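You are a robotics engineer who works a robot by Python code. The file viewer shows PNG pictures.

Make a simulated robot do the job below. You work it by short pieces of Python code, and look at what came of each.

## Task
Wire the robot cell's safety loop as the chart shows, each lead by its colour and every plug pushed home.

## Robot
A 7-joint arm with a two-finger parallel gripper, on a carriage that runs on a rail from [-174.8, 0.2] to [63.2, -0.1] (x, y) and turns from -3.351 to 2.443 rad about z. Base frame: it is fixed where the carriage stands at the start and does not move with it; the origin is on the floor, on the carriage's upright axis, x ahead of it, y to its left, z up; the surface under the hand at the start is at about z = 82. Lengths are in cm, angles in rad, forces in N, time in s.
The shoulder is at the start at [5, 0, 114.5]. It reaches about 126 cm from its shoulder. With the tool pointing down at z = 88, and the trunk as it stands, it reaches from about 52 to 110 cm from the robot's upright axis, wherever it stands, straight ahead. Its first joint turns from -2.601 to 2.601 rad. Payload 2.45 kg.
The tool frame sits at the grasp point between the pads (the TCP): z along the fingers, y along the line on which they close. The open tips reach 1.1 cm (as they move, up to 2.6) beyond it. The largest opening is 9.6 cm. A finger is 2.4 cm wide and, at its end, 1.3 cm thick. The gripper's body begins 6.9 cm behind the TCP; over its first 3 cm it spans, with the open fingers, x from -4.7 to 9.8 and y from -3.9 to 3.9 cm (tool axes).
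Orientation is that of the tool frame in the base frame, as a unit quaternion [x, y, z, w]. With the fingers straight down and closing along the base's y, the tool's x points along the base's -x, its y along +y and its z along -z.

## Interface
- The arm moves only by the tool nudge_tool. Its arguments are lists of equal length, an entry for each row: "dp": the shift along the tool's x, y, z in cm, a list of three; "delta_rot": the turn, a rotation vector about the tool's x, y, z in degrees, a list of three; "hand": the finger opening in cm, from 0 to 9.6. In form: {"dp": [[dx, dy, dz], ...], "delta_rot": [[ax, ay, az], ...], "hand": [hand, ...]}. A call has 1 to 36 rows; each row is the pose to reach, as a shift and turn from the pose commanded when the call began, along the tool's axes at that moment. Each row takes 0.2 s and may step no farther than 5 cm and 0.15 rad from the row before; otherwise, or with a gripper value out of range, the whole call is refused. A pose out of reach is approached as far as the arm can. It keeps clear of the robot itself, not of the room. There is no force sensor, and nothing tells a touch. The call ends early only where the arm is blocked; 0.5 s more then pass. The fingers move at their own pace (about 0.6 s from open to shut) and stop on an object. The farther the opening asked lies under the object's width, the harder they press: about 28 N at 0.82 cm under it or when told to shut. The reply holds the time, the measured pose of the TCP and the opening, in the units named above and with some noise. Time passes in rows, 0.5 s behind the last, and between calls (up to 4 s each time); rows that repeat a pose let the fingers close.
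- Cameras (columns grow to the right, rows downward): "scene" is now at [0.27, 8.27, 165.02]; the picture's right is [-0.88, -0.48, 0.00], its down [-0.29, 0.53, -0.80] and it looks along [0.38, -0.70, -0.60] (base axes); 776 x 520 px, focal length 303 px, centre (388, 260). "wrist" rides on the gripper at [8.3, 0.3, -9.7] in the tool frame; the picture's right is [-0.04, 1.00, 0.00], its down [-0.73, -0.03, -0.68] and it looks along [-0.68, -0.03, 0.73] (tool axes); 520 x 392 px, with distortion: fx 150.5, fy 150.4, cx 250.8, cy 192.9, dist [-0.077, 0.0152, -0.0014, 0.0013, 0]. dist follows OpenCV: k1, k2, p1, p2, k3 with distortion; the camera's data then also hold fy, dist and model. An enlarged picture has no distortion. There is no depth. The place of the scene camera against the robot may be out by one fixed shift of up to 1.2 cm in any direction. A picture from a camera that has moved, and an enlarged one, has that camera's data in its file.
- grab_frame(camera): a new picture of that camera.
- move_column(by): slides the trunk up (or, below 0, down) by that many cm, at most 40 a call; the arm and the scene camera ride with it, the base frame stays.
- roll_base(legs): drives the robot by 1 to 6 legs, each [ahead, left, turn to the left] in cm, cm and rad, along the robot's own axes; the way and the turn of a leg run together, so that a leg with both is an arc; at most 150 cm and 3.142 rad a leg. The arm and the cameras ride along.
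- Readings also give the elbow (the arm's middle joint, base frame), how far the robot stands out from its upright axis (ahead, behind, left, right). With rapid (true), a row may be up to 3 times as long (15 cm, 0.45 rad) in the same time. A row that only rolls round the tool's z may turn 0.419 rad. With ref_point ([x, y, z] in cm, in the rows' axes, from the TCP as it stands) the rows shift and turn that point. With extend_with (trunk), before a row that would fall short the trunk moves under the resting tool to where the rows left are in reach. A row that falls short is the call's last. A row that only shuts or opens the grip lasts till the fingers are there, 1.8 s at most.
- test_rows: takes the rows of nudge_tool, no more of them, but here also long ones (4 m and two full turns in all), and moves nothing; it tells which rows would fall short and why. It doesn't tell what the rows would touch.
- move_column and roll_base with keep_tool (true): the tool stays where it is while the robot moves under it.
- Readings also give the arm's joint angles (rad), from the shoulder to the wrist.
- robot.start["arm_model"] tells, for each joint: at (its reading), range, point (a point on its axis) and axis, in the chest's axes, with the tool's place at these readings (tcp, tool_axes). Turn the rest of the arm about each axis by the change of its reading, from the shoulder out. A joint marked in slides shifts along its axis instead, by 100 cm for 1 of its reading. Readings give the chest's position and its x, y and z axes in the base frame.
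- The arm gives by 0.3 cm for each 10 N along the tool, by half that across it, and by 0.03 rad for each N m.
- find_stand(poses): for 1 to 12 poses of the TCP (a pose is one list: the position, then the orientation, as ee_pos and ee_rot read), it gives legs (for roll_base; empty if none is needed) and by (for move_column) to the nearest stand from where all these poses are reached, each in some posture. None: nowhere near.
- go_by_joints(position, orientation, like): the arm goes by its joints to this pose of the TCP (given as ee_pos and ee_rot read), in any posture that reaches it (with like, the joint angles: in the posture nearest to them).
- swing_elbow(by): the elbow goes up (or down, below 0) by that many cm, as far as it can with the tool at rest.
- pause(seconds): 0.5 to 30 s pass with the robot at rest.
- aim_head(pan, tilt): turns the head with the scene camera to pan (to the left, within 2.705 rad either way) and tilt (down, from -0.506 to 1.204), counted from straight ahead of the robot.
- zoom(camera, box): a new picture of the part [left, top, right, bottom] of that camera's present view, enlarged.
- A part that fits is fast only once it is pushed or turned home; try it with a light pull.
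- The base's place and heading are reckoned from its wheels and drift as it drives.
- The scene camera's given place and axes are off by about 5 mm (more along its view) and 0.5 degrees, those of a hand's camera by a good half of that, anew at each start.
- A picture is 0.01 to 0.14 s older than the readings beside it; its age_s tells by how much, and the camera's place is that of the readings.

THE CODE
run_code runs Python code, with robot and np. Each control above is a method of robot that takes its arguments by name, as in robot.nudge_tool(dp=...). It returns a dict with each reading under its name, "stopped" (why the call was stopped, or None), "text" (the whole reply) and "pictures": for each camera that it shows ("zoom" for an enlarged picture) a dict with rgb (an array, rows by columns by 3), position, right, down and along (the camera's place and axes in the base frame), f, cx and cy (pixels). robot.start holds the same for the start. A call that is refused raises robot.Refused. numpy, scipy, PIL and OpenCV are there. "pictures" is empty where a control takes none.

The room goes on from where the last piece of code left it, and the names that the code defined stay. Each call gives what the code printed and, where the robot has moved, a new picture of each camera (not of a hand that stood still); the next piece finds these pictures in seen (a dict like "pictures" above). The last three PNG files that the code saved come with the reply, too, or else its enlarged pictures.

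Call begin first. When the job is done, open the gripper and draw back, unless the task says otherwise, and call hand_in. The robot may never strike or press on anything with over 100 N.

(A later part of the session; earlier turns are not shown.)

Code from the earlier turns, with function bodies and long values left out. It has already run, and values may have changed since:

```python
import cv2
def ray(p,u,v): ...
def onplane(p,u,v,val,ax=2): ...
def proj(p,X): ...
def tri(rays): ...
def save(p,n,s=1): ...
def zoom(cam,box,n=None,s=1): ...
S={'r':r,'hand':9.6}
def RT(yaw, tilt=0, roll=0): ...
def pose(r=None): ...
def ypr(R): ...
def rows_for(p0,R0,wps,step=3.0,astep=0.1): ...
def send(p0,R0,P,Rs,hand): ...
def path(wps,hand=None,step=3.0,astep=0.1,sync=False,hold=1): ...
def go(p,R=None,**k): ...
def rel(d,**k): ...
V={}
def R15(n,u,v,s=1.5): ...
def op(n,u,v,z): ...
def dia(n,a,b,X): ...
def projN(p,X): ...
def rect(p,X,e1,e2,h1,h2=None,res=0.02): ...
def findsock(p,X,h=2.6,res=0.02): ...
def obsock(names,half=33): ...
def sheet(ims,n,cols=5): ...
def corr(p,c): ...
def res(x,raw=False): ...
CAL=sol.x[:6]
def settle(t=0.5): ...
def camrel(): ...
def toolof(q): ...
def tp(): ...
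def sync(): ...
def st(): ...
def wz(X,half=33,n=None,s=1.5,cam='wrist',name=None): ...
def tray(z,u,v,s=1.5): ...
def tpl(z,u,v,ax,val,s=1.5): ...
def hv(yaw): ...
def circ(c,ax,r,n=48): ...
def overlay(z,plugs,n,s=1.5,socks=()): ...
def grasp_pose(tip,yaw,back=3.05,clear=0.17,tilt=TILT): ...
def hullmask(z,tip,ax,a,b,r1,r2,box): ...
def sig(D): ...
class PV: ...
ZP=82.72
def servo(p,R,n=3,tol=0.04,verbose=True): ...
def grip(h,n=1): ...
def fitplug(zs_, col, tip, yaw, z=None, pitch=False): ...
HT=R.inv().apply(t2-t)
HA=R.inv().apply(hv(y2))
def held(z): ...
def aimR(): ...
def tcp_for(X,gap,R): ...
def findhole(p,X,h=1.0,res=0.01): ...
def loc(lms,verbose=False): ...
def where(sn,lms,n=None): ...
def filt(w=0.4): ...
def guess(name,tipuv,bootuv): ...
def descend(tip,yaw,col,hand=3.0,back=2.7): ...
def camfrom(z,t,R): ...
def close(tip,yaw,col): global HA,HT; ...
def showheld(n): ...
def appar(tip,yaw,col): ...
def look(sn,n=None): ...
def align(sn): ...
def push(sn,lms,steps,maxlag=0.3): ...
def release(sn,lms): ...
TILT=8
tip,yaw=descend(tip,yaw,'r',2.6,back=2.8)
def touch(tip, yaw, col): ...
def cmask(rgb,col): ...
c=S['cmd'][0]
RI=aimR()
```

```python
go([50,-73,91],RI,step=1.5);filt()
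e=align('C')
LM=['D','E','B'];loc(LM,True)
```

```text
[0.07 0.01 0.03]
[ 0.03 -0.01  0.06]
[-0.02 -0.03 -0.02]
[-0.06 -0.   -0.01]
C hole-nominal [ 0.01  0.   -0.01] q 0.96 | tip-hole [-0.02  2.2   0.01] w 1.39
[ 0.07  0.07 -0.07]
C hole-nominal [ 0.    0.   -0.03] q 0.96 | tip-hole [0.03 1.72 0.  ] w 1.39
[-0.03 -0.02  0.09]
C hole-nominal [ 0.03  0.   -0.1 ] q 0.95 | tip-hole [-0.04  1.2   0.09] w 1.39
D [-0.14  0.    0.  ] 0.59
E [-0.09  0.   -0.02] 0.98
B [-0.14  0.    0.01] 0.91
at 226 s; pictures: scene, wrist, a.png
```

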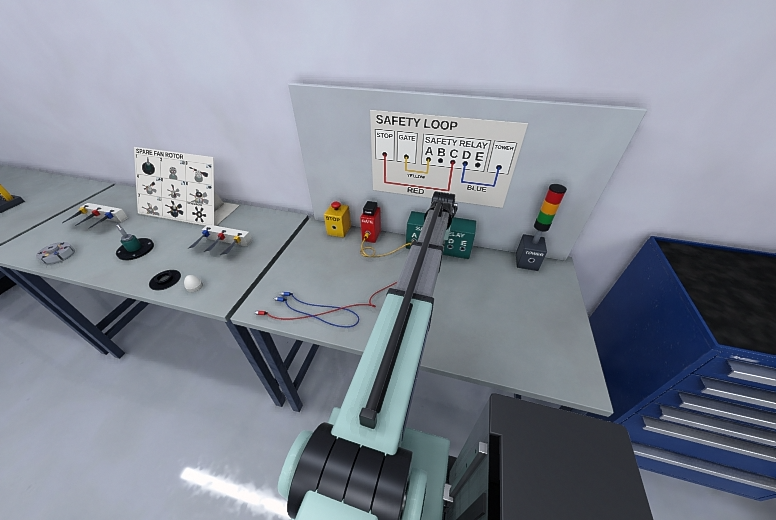

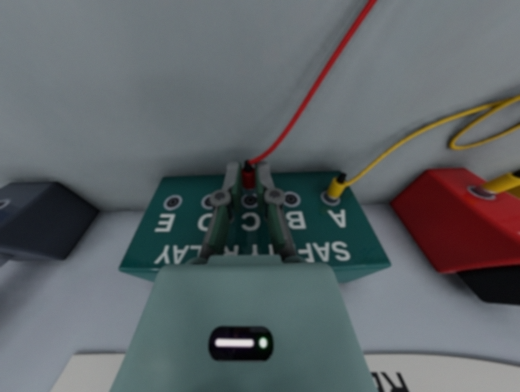

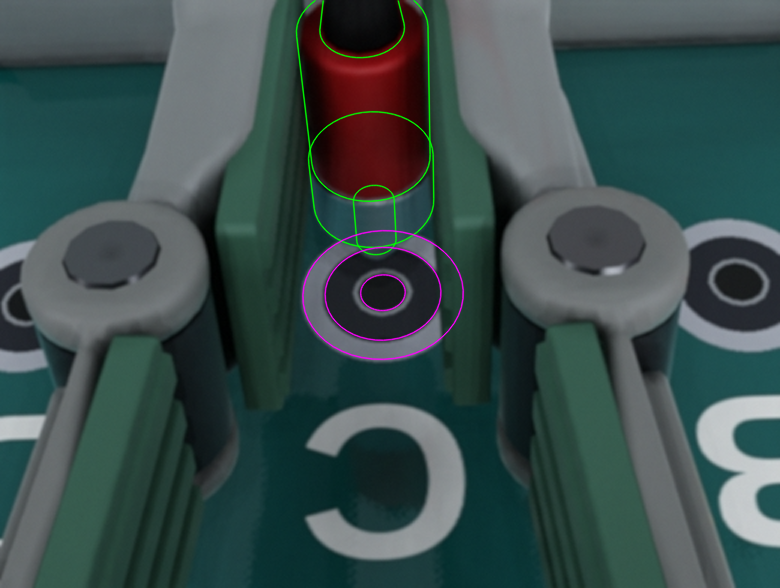

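```python
rel([0.03,0,-0.06]);e,q=look('C')
LM=['E','B','TOWER']
push('C',LM,[0.9,0.3,0.3,0.3,0.2],0.45)
```

```text
C hole-nominal [ 0.05  0.   -0.16] q 0.95 | tip-hole [-0.03  1.2   0.09] w 1.39
start [-0.04  1.21  0.09] 1.196813371007579 [ 0. -1. -0.] 2
cmd gap 0.30 true [ 0.04  0.35 -0.04] lag 0.05 [ 0. -1. -0.] 2 raw [0.07 0.24 0.08] w 1.39
cmd gap -0.00 true [ 0.04  0.08 -0.1 ] lag 0.09 [ 0. -1. -0.] 2 raw [-0.04  0.02 -0.12] w 1.39
cmd gap -0.30 true [ 0.04 -0.07 -0.1 ] lag 0.23 [ 0. -1. -0.] 2 raw [-0.   -0.13 -0.09] w 1.39
cmd gap -0.60 true [ 0.05 -0.26 -0.11] lag 0.35 [ 0.   -1.   -0.01] 2 raw [ 0.04 -0.25 -0.1 ] w 1.39
cmd gap -0.80 true [ 0.05 -0.35 -0.1 ] lag 0.45 [-0.   -1.   -0.01] 2 raw [ 0.14 -0.41 -0.07] w 1.39
at 236 s; pictures: scene, wrist, a.png, b.png
```

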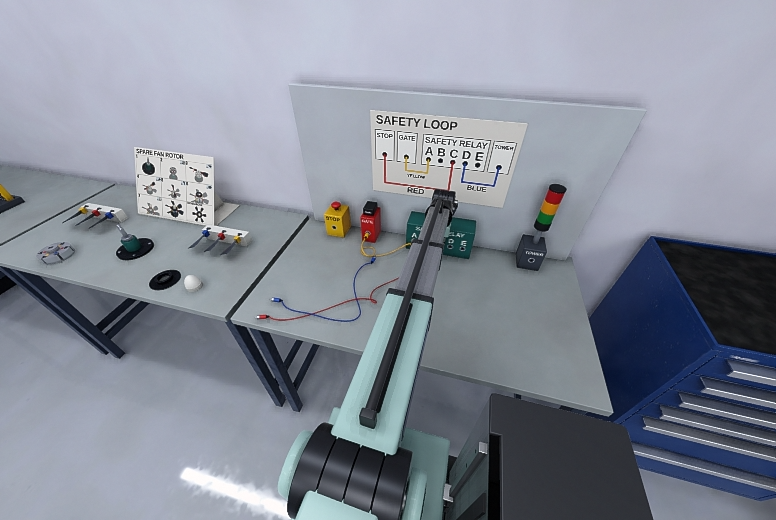

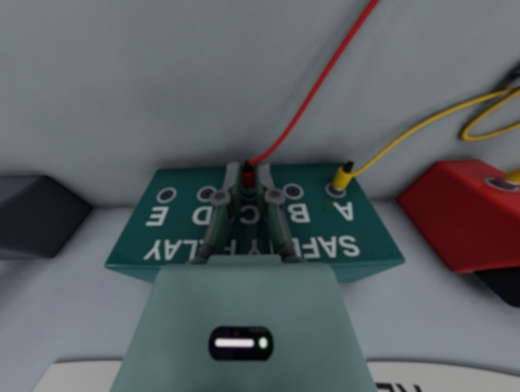

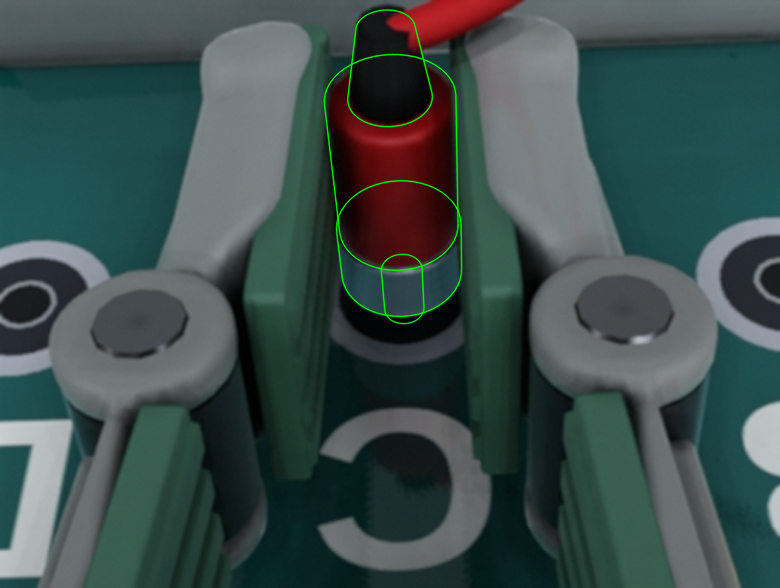

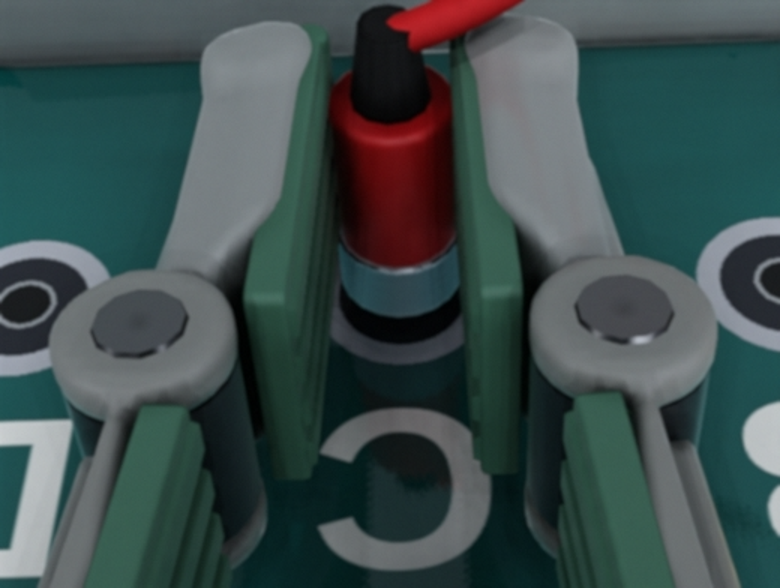

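```python
push('C',LM,[0.2,0.2,0.15,0.1],0.68)
save(V['last'],'c.png',1.5)
```

```text
cmd gap -1.00 true [ 0.1  -0.69 -0.22] lag 0.31 [ 0.   -1.   -0.01] 2 raw [ 0.07 -0.58 -0.07] w 1.39
cmd gap -1.20 true [ 0.05 -0.76 -0.11] lag 0.44 [-0.   -1.   -0.01] 2 raw [-0.   -0.83 -0.11] w 1.39
cmd gap -1.35 true [ 0.04 -0.83 -0.11] lag 0.52 [ 0.   -1.   -0.01] 2 raw [-0.03 -0.94 -0.17] w 1.39
cmd gap -1.45 true [ 0.04 -0.83 -0.11] lag 0.62 [ 0.   -1.   -0.01] 2 raw [-0.03 -0.93 -0.17] w 1.39
at 240 s; pictures: scene, wrist, a.png, b.png, c.png
```

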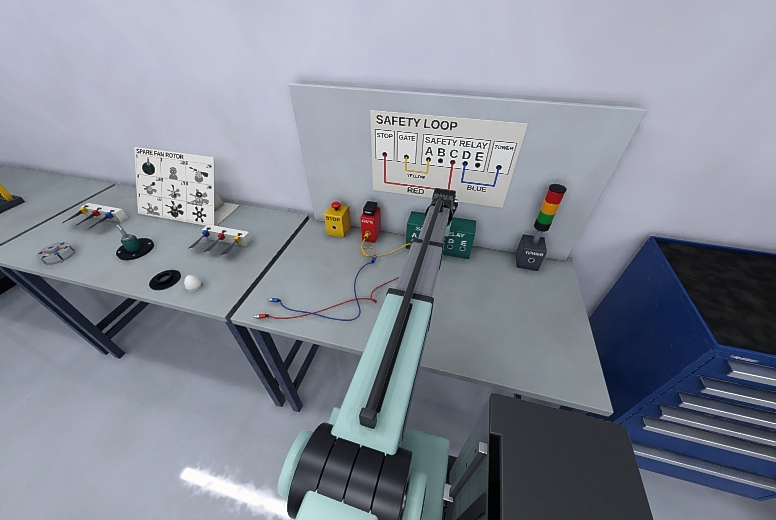

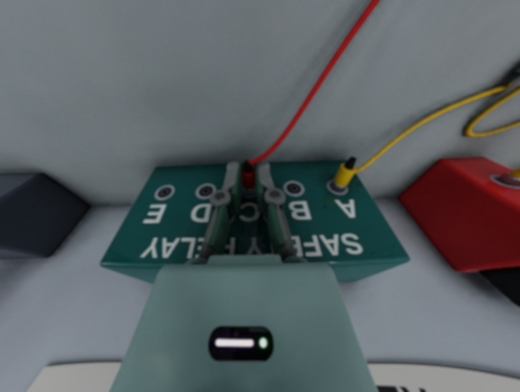

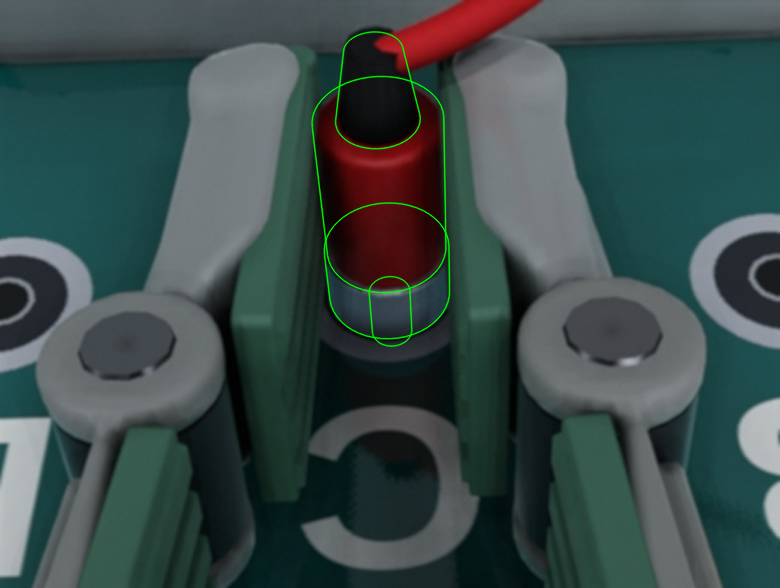

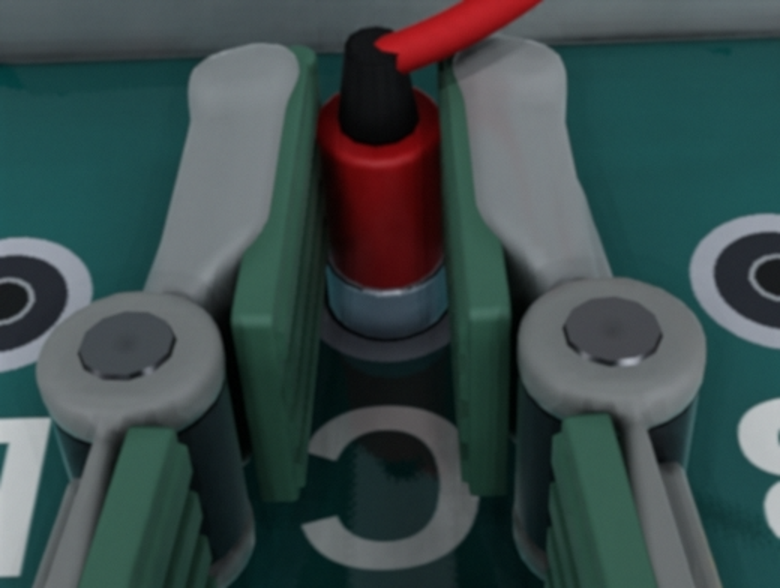

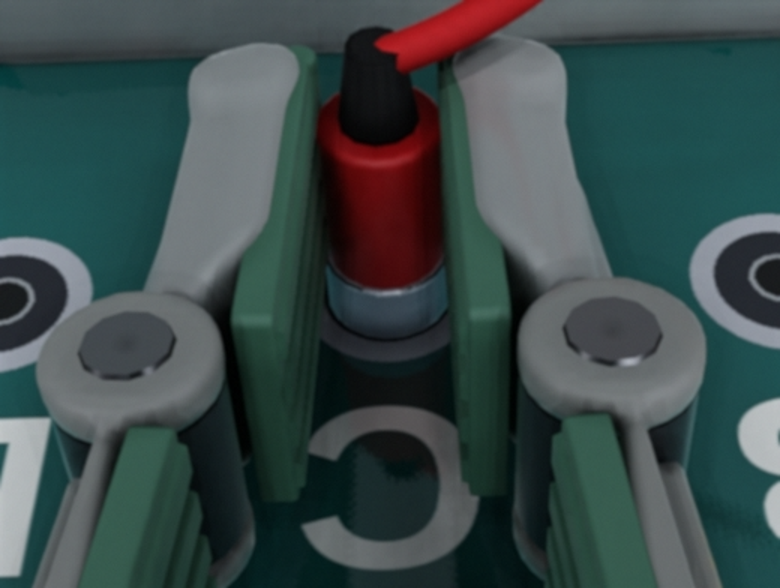

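```python
release('C',LM)
_=wz([84,-58,83],75,'a.png',s=1.5,cam='scene',name='sc')
path([([65,-66,102],RT(-50,0)),([84,-58,104],RT(0,-10))]);filt()
z=wz([84,-56,82.5],130,'c.png',s=2,name='rb')
```

```text
cmd gap -0.85 true [ 0.05 -0.84 -0.11] lag 0.01 [ 0. -1. -0.] 2 raw [ 0.04 -0.99 -0.09] w 1.39
cmd gap -0.70 true [ 0.04 -0.81 -0.09] lag -0.11 [ 0. -1.  0.] 2 raw [ 0.07 -0.78 -0.03] w 1.39
cmd gap -0.85 true [ 0.04 -0.81 -0.09] lag 0.04 [ 0. -1.  0.] 2 raw [ 0.08 -0.79 -0.03] w 1.39
at 251 s; pictures: scene, wrist, b.png, a.png, c.png
```

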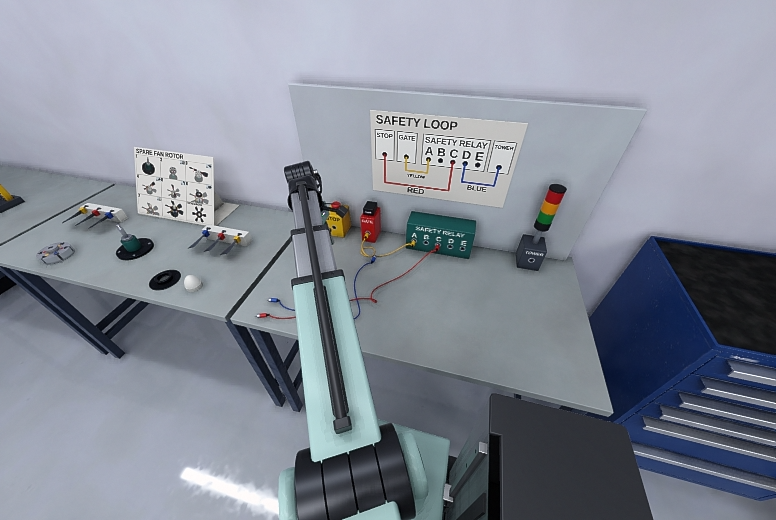

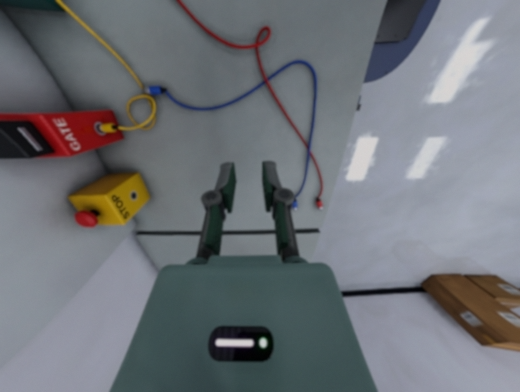

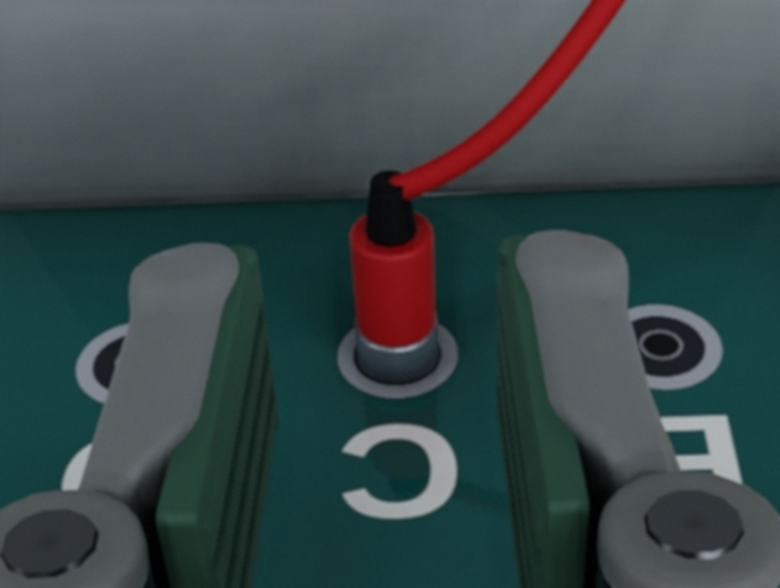

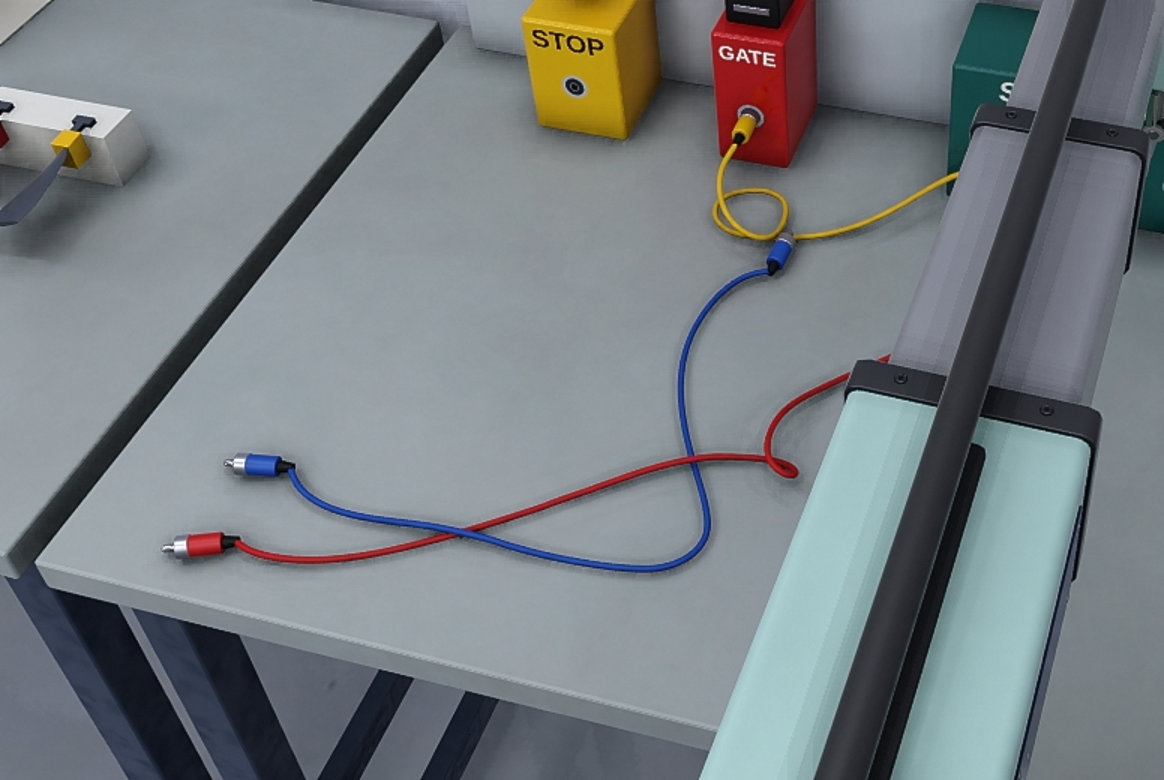

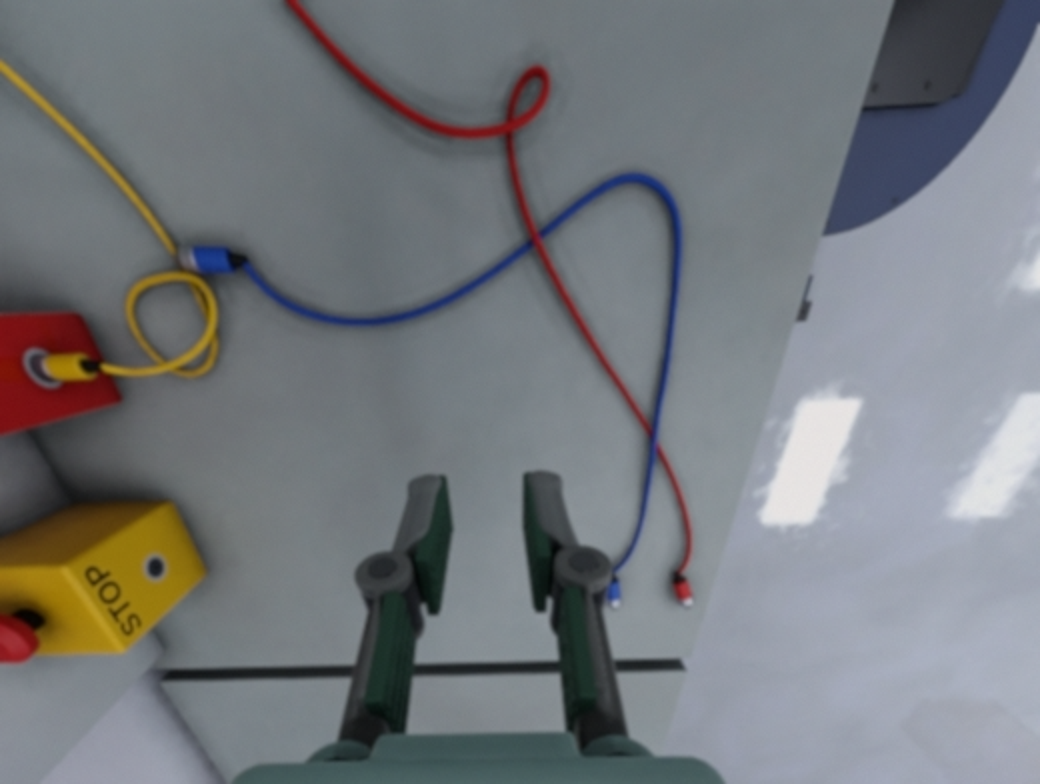

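```python
X=op('rb',614,592,ZP) if False else onplane(V['rb'],614/2,592/2,ZP);print(X, onplane(V['rb'],682/2,590/2,ZP), onplane(V['rb'],210/2,260/2,ZP))
go([X[0],X[1]+1,93],RT(0,0));filt(0.6)
z=wz(X+[0,2,0],45,'b.png',name='p1')
```

```text
[101.88 -46.72  82.72] [101.84 -40.16  82.72] [ 74.59 -75.69  82.72]
at 254 s; pictures: scene, wrist, b.png
```

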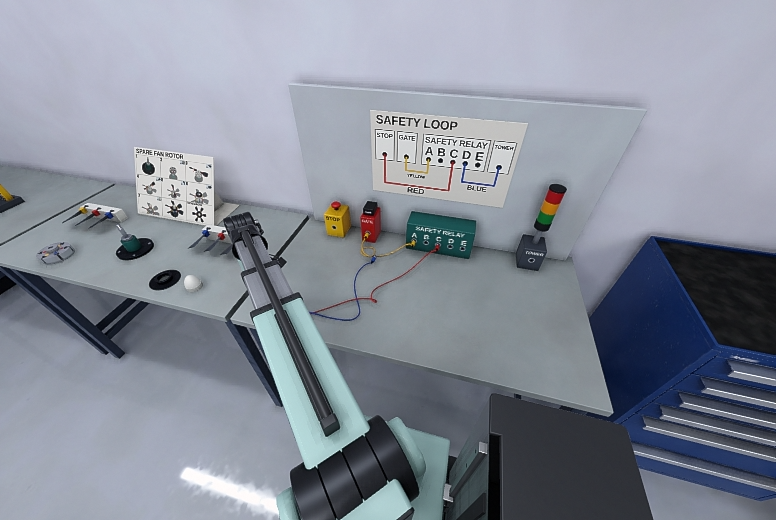

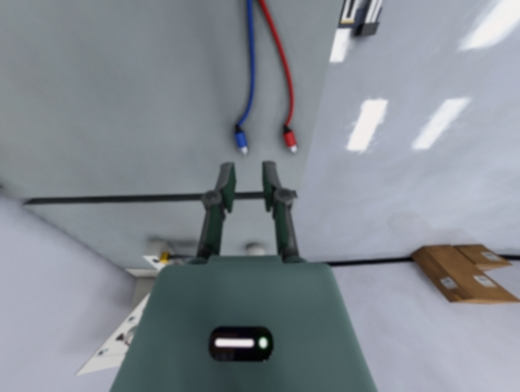

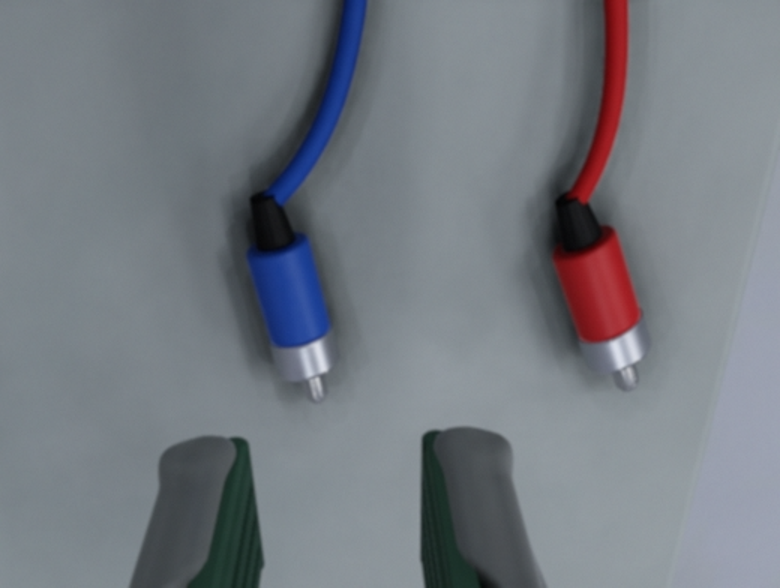

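```python
TILT=12
tip,yaw=guess('p1',(318,401),(262,200))
tip,yaw,e=fitplug([V['p1']],'b',tip,yaw,ZP);print(tip,yaw,e)
tip,yaw=descend(tip,yaw,'b',3.0,back=2.8)
a,t2,y2=appar(tip,yaw,'b');print(a,t2,y2)
if np.linalg.norm(t2-tip)<0.5:
    rel([0,0,-0.1]);st()
    close(tip,yaw,'b')
    rel([0,0,2],step=0.5);print(S['r']['width'])
    showheld('c.png')
```

```text
len 4.639424763741674
[104.04 -46.42  82.72] 10.533982738951492 0.06317237553724278
[ 0.03  0.03 -0.16]
[ 0.01 -0.01 -0.01]
refit [103.99 -46.5   82.72] 10.515725082490523 0.09907628309451492
[ 0.07  0.01 -0.03]
[-0.01 -0.12  0.14]
cam-pos [100.87 -47.08  84.81] [10.35 11.95  0.25] | ee [100.74 -47.23  84.9 ] w 2.95 | cmd [100.8  -46.99  84.91] [10.52 12.    0.  ] t 257.4
0.049056356132077664 [104.07 -46.46  82.72] 10.55208904485282
cam-pos [100.78 -47.06  84.81] [10.53 11.98  0.31] | ee [100.82 -47.04  84.83] w 2.95 | cmd [100.8  -46.99  84.81] [10.52 12.    0.  ] t 257.9
cam-pos [100.78 -47.06  84.82] [10.53 11.98  0.29] | ee [100.82 -47.04  84.84] w 1.41 | cmd [100.8  -46.99  84.81] [10.52 12.    0.  ] t 259.5
[104.02 -46.44  82.72] 11.39161595763552 0.3812042461021549
HT [-2.76 -0.04  2.73] [-0.98  0.02  0.21]
1.41
at 261 s; pictures: scene, wrist, b.png, a.png, c.png
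```

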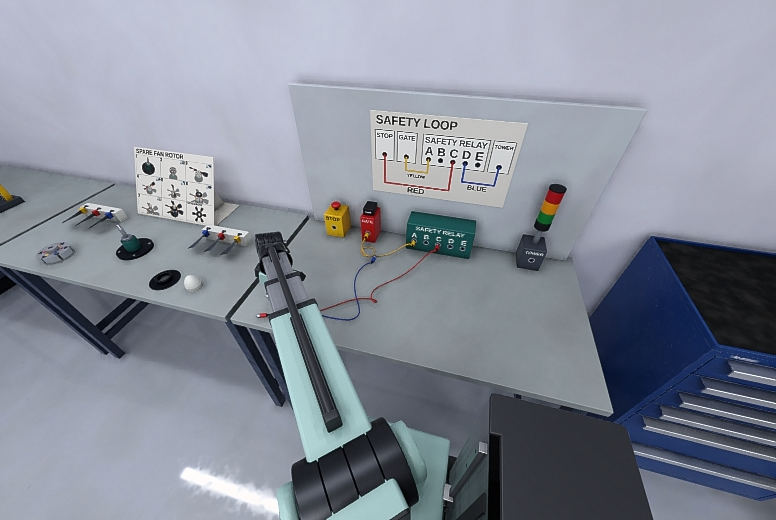

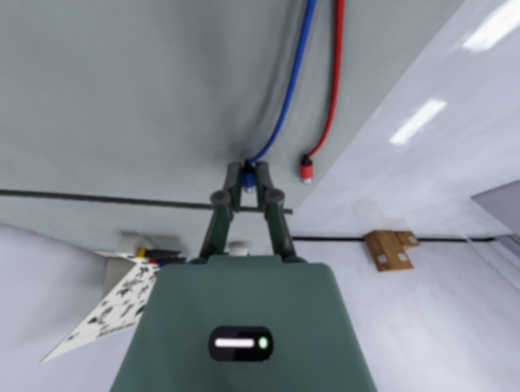

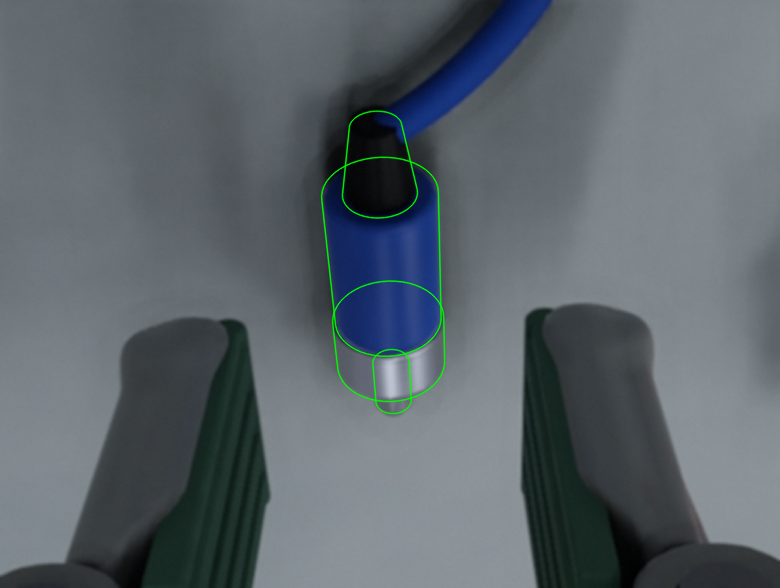

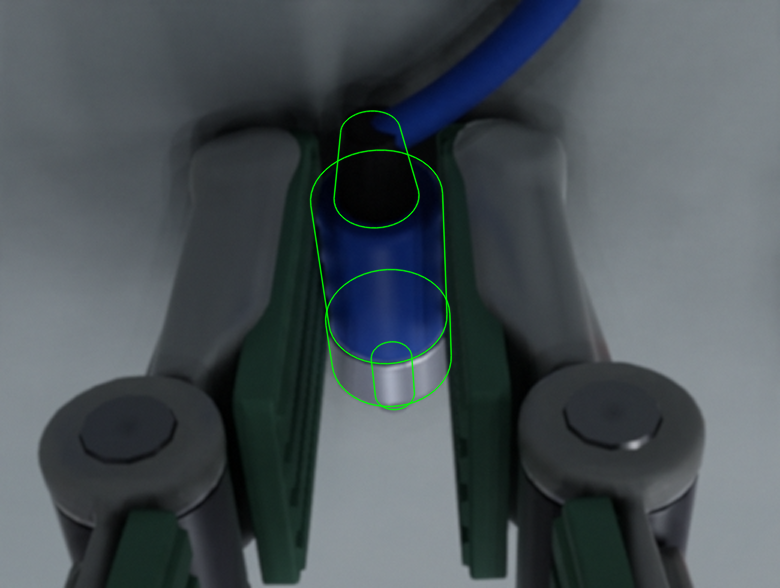

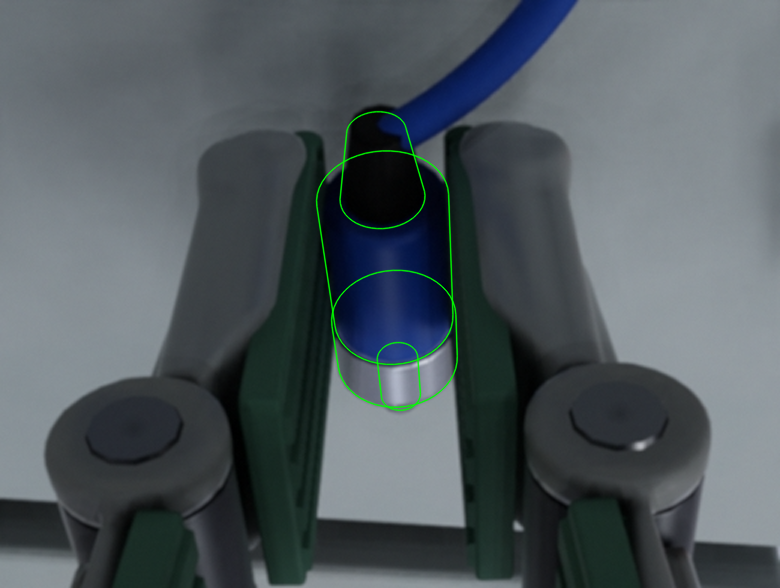

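```python
def square():
    HT[1]=-0.065;HA[1]=0.0001;HA[:]=HA/np.linalg.norm(HA)
square();RI=aimR()
path([([98,-46,95],RT(5,TILT)),([84,-46,102],RT(-20,TILT)),([64,-53,101],RT(-55,TILT)),([46,-57,97],RT(-85,TILT)),([38,-60,94],RI)],step=1.8);filt();print(S['r']['width'])
_=wz([78,-58,83],80,'a.png',s=1.5,cam='scene')
```

```text
1.41
at 271 s; pictures: scene, wrist, a.png
```

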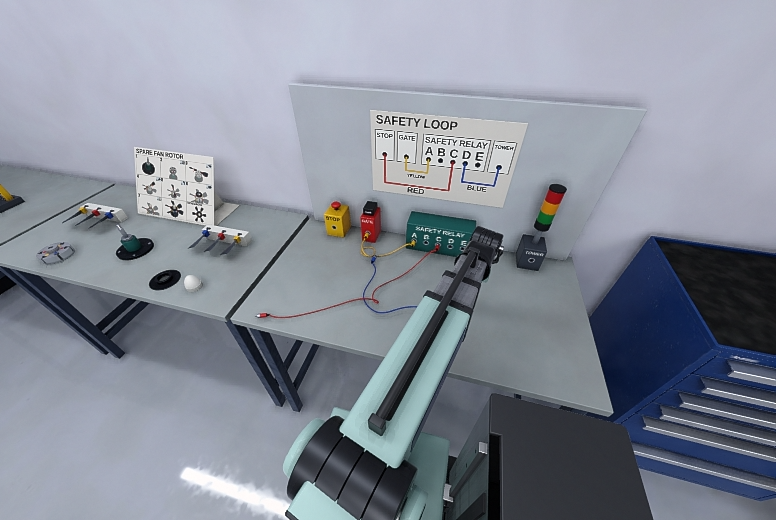

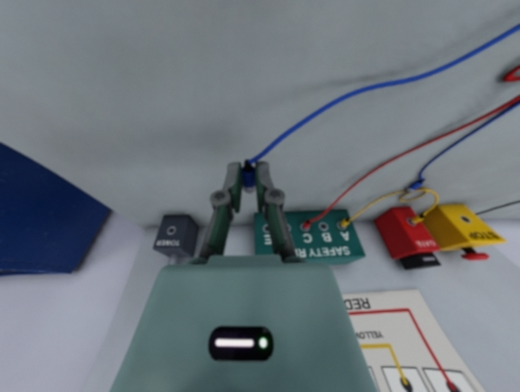

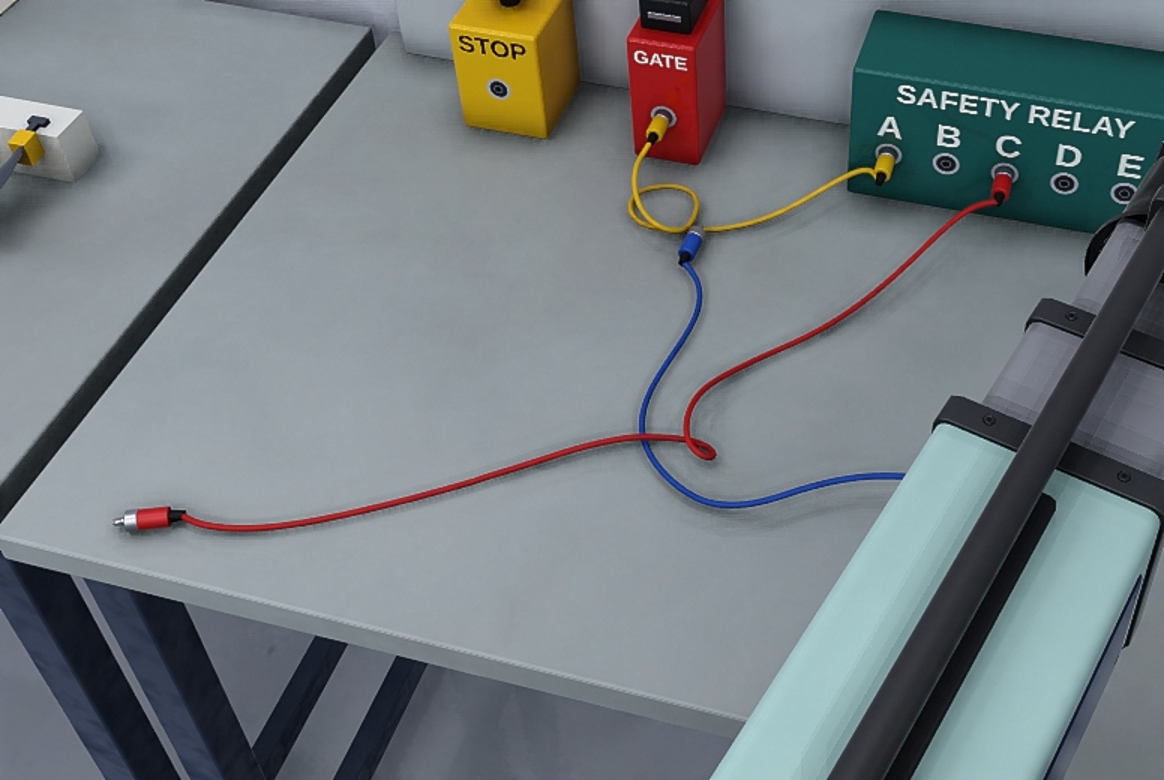

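```python
path([([30,-56,90],RI),([21,-55,88.5],RI)],step=1.0);filt();print(S['r']['width'])
_=wz([70,-58,83],80,'a.png',s=1.5,cam='scene')
```

```text
1.41
at 275 s; pictures: scene, wrist, a.png
```

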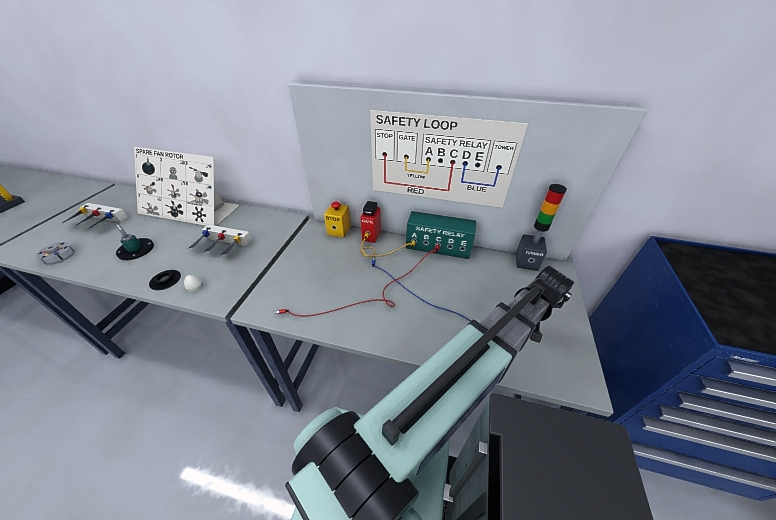

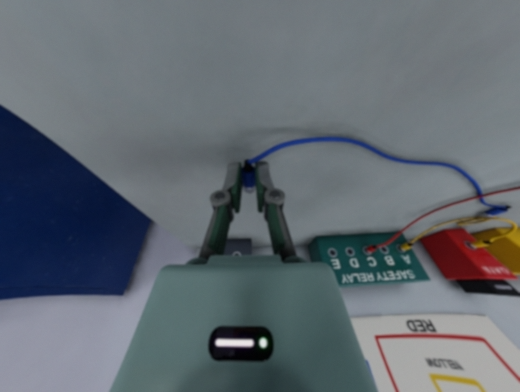

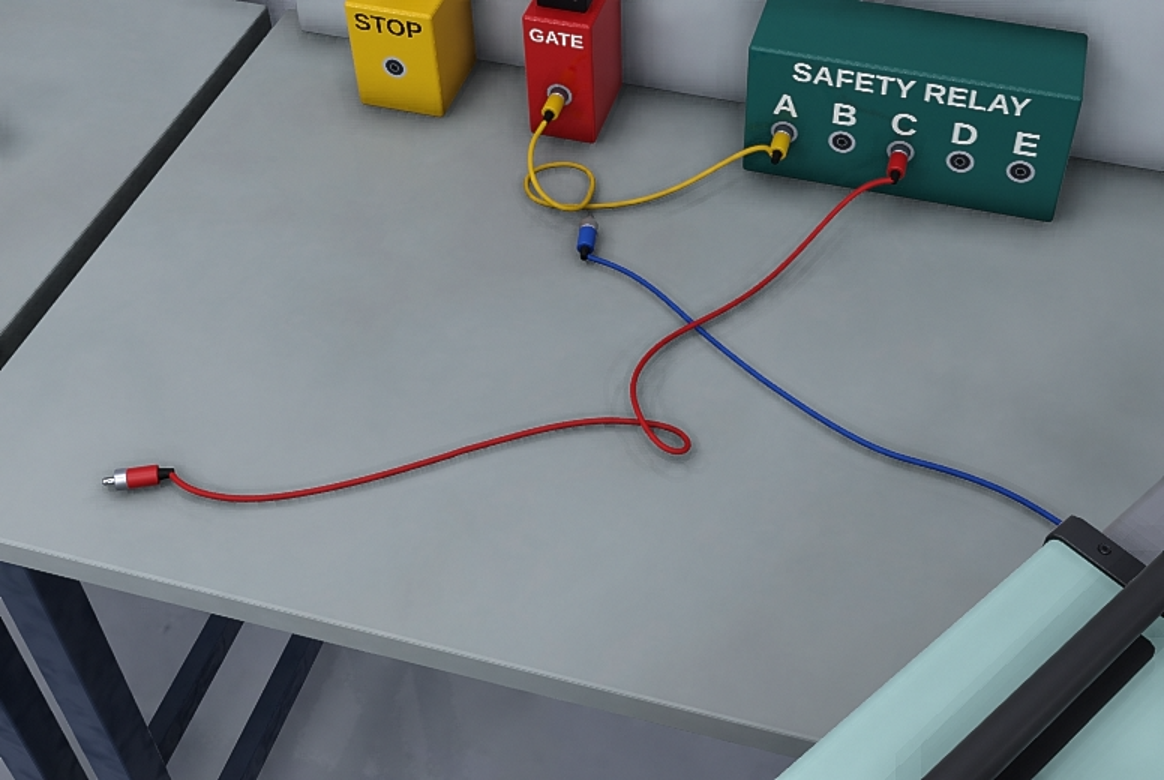

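```python
ps=seen['scene']
for n,uv,zz in [('tab near',(611,416),82),('tab far',(572,260),82),('cab',(653,237),90),('cab',(653,237),100),('cab',(717,345),90),('cab',(717,345),100)]: print(n,onplane(ps,*uv,zz))
pw=corr(seen['wrist'],CAL)
print(tri([ray(ps,653,237),ray(pw,110,209)]))
print(onplane(ps,374,263,ZP),onplane(ps,395,280,82.5))
```

```text
tab near [ -0.93 -35.84  82.  ]
tab far [ -0.88 -96.66  82.  ]
cab [ -28.97 -109.19   90.  ]
cab [-18.81 -93.38 100.  ]
cab [-29.21 -59.85  90.  ]
cab [-19.01 -50.7  100.  ]
(array([-20.26, -86.86,  87.33]), [14.203205562397512, 14.203205562397473])
[ 74.3  -73.32  82.72] [ 64.18 -66.9   82.5 ]
at 275 s; pictures: none, as the robot has not moved
```

```python
path([([3,-54,88.5],RI)],step=0.8);filt();print(S['r']['width'])
_=wz([66,-60,83],80,'a.png',s=1.5,cam='scene')
```

```text
!! t: 277.4
ee_pos: [14.94, -54.71, 88.42]
ee_rot: [0.702, 0.705, -0.072, 0.075]
width: 1.41
joint angles: [2.224, 1.494, 0.087, 0.087, 0.133, -1.332, -0.677]
elbow: [20.69, -42.35, 110.35]
out of reach, approached as far as the arm can: row 9 (row 9: the arm would meet the robot's body; short by 1.0 cm and 0.0 rad)
joints allow a turn about the tool's z of: [3.665, -2.269]
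trunk travel left (down, up): [-65.0, 6.0]
robot x, y, heading: [48.33, 0.37, -0.003]
stands out: [36.0, 244.1, 22.0, 57.6]
chest position: [48.18, -0.01, 114.44]
chest axes: [[1.0, 0.0001, 0.0], [-0.0001, 1.0, 0.0], [0.0, 0.0, 1.0]]
head pan, tilt: [-1.302, 0.749]
1.41
at 278 s; pictures: scene, wrist, a.png
```

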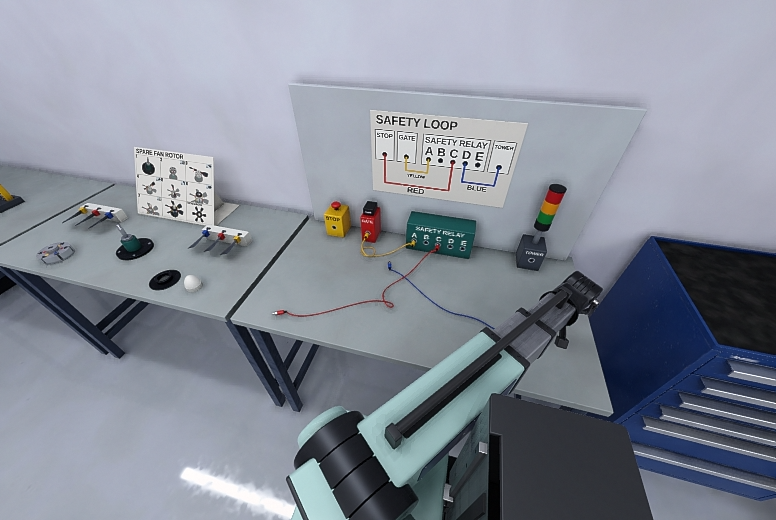

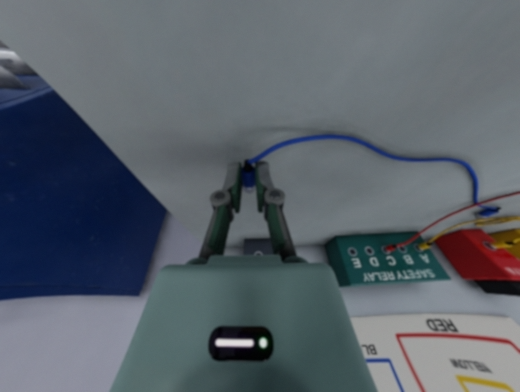

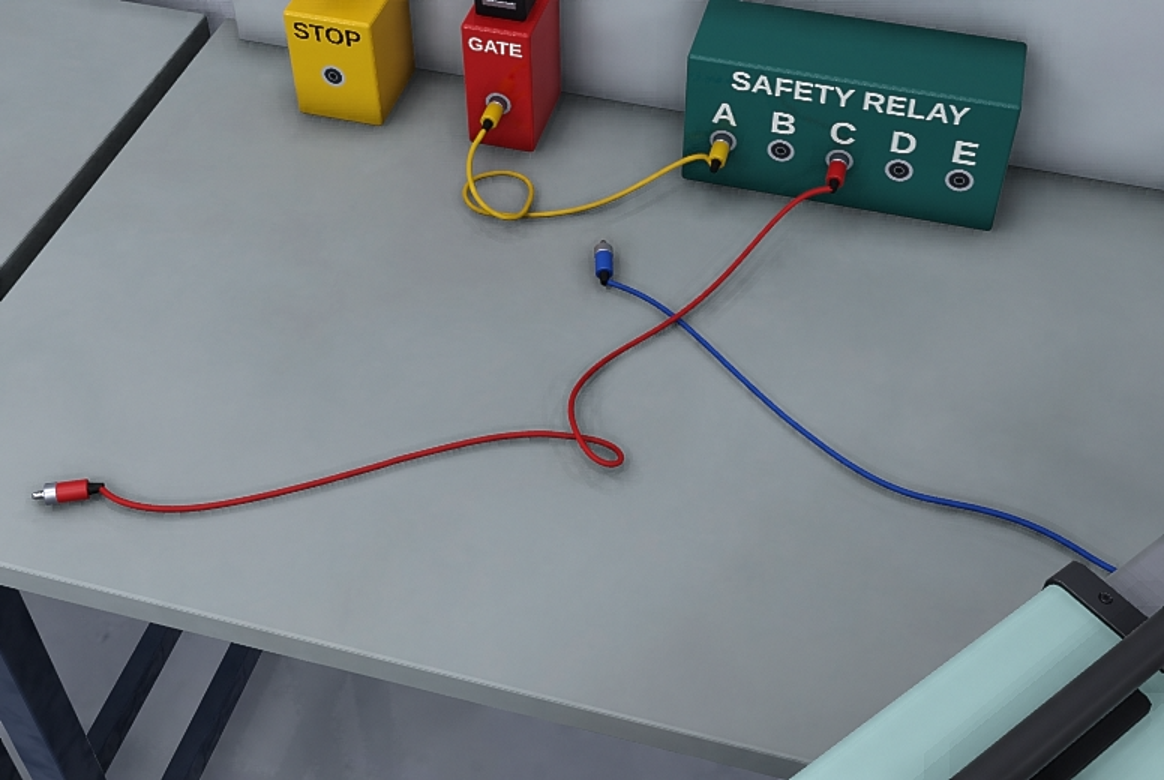

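```python
sync()
path([([14,-58,88.5],RI),([7,-64,88.5],RI),([-2,-75,88.5],RI)],step=0.8);filt();print(S['r']['width'])
_=wz([60,-64,83],70,'a.png',s=1.5,cam='scene')
```

```text
!! t: 285.5
ee_pos: [9.3, -61.99, 88.64]
ee_rot: [0.702, 0.705, -0.075, 0.071]
width: 1.41
joint angles: [2.224, 1.504, 0.133, 0.133, 0.126, -1.339, -0.675]
elbow: [15.5, -49.69, 110.46]
out of reach, approached as far as the arm can: row 14 (row 14: the arm would meet the robot's body; short by 0.7 cm and 0.0 rad)
joints allow a turn about the tool's z of: [3.665, -2.269]
trunk travel left (down, up): [-65.0, 6.0]
robot x, y, heading: [48.33, 0.37, -0.003]
stands out: [36.0, 244.1, 22.0, 64.8]
chest position: [48.17, -0.01, 114.44]
chest axes: [[1.0, 0.0, 0.0001], [0.0, 1.0, 0.0], [-0.0001, 0.0, 1.0]]
head pan, tilt: [-1.302, 0.749]
1.41
at 286 s; pictures: scene, wrist, a.png
```

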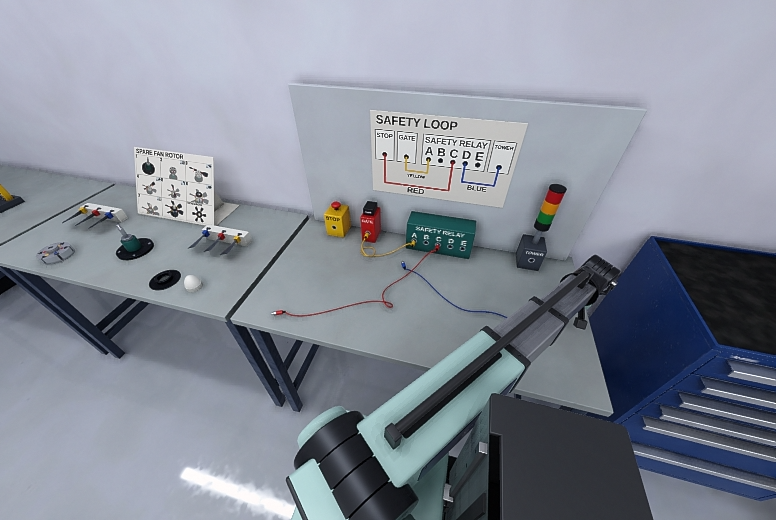

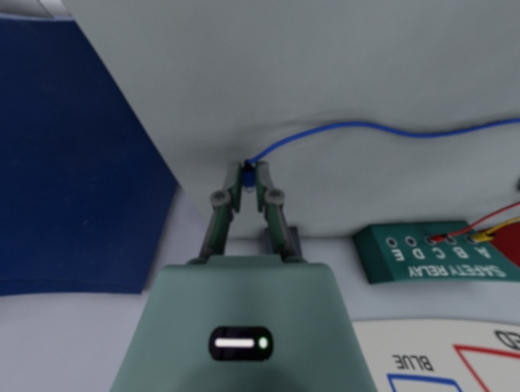

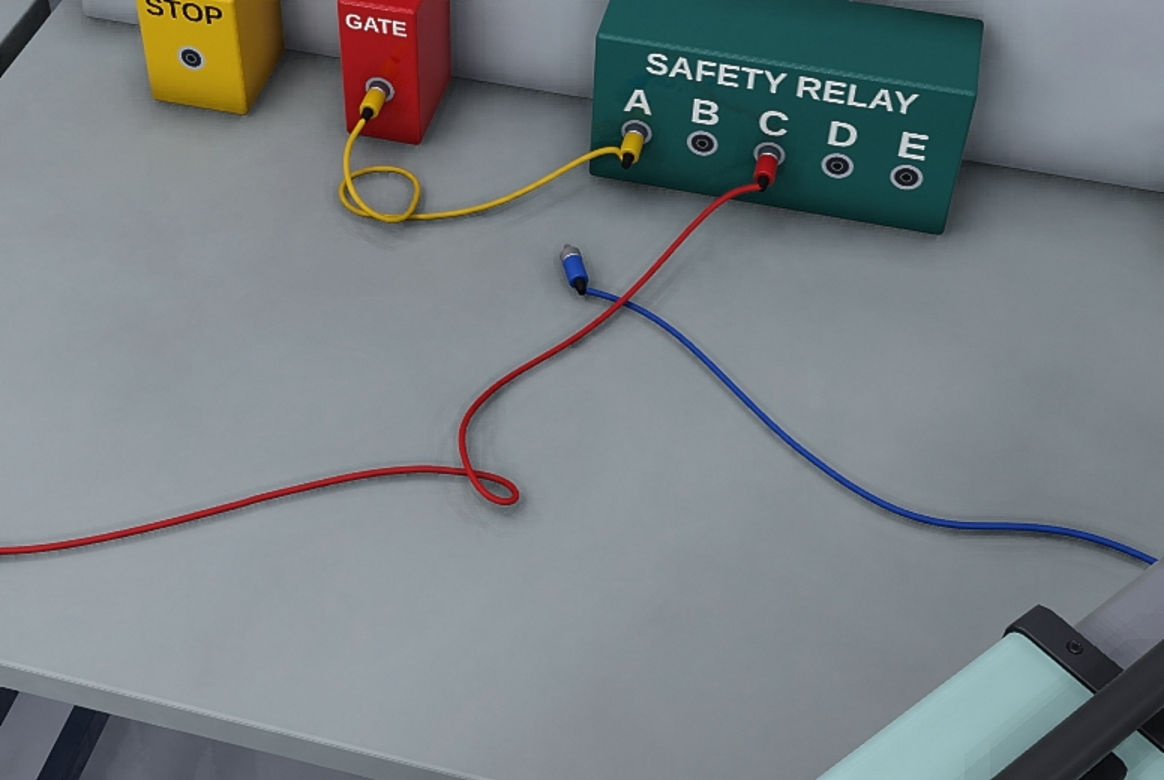

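```python
sync()
wps=[([9,-66,88.5],RI),([3,-74,88.5],RI),([-1,-76,89],RT(-130,18)),([-7,-77,89],RT(-155,22))]
def test(wps):
    p0,R0=S['cmd']
    r=robot.test_rows(dp=[R0.inv().apply(np.array(p)-p0).tolist() for p,R in wps],delta_rot=[(R0.inv()*R).as_rotvec(degrees=True).tolist() for p,R in wps],hand=[S['hand']]*len(wps))
    print(r['text']);return r
r=test(wps)
```

```text
every row is in reach
at 287 s; pictures: scene, wrist
```

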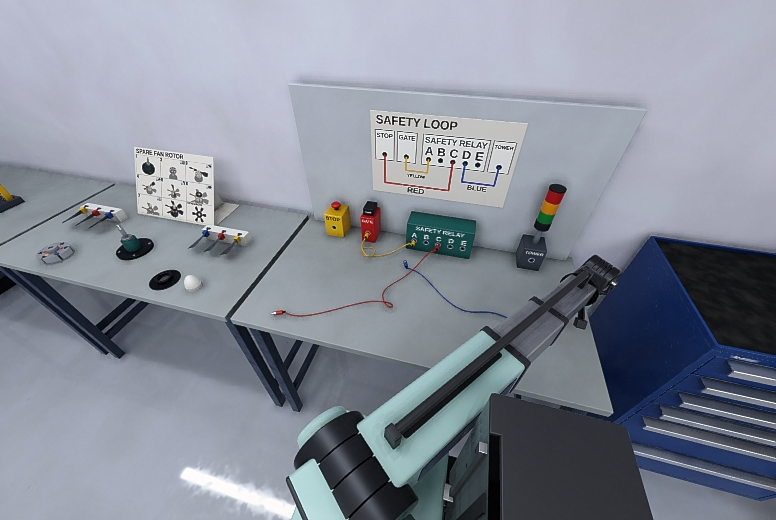

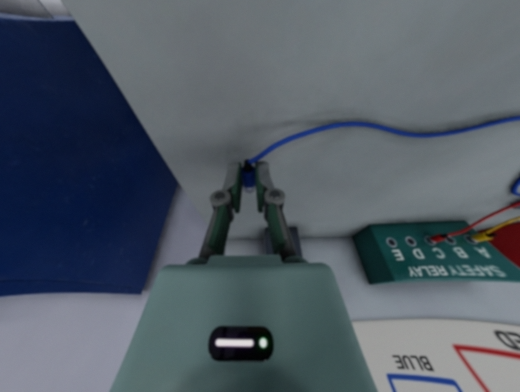

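```python
Xc,e=tri([ray(seen['scene'],653,237),ray(corr(seen['wrist'],CAL),142,293)]);print(Xc,e)
assert Xc[0]<-17 and e[0]<2
path(wps,step=0.8);filt();print(S['r']['width'])
_=wz([60,-64,83],70,'a.png',s=1.5,cam='scene')
```

```text
[-22.43 -99.12  96.39] [0.03929239039368552, 0.039292390393688384]
1.41
at 294 s; pictures: scene, wrist, a.png
```

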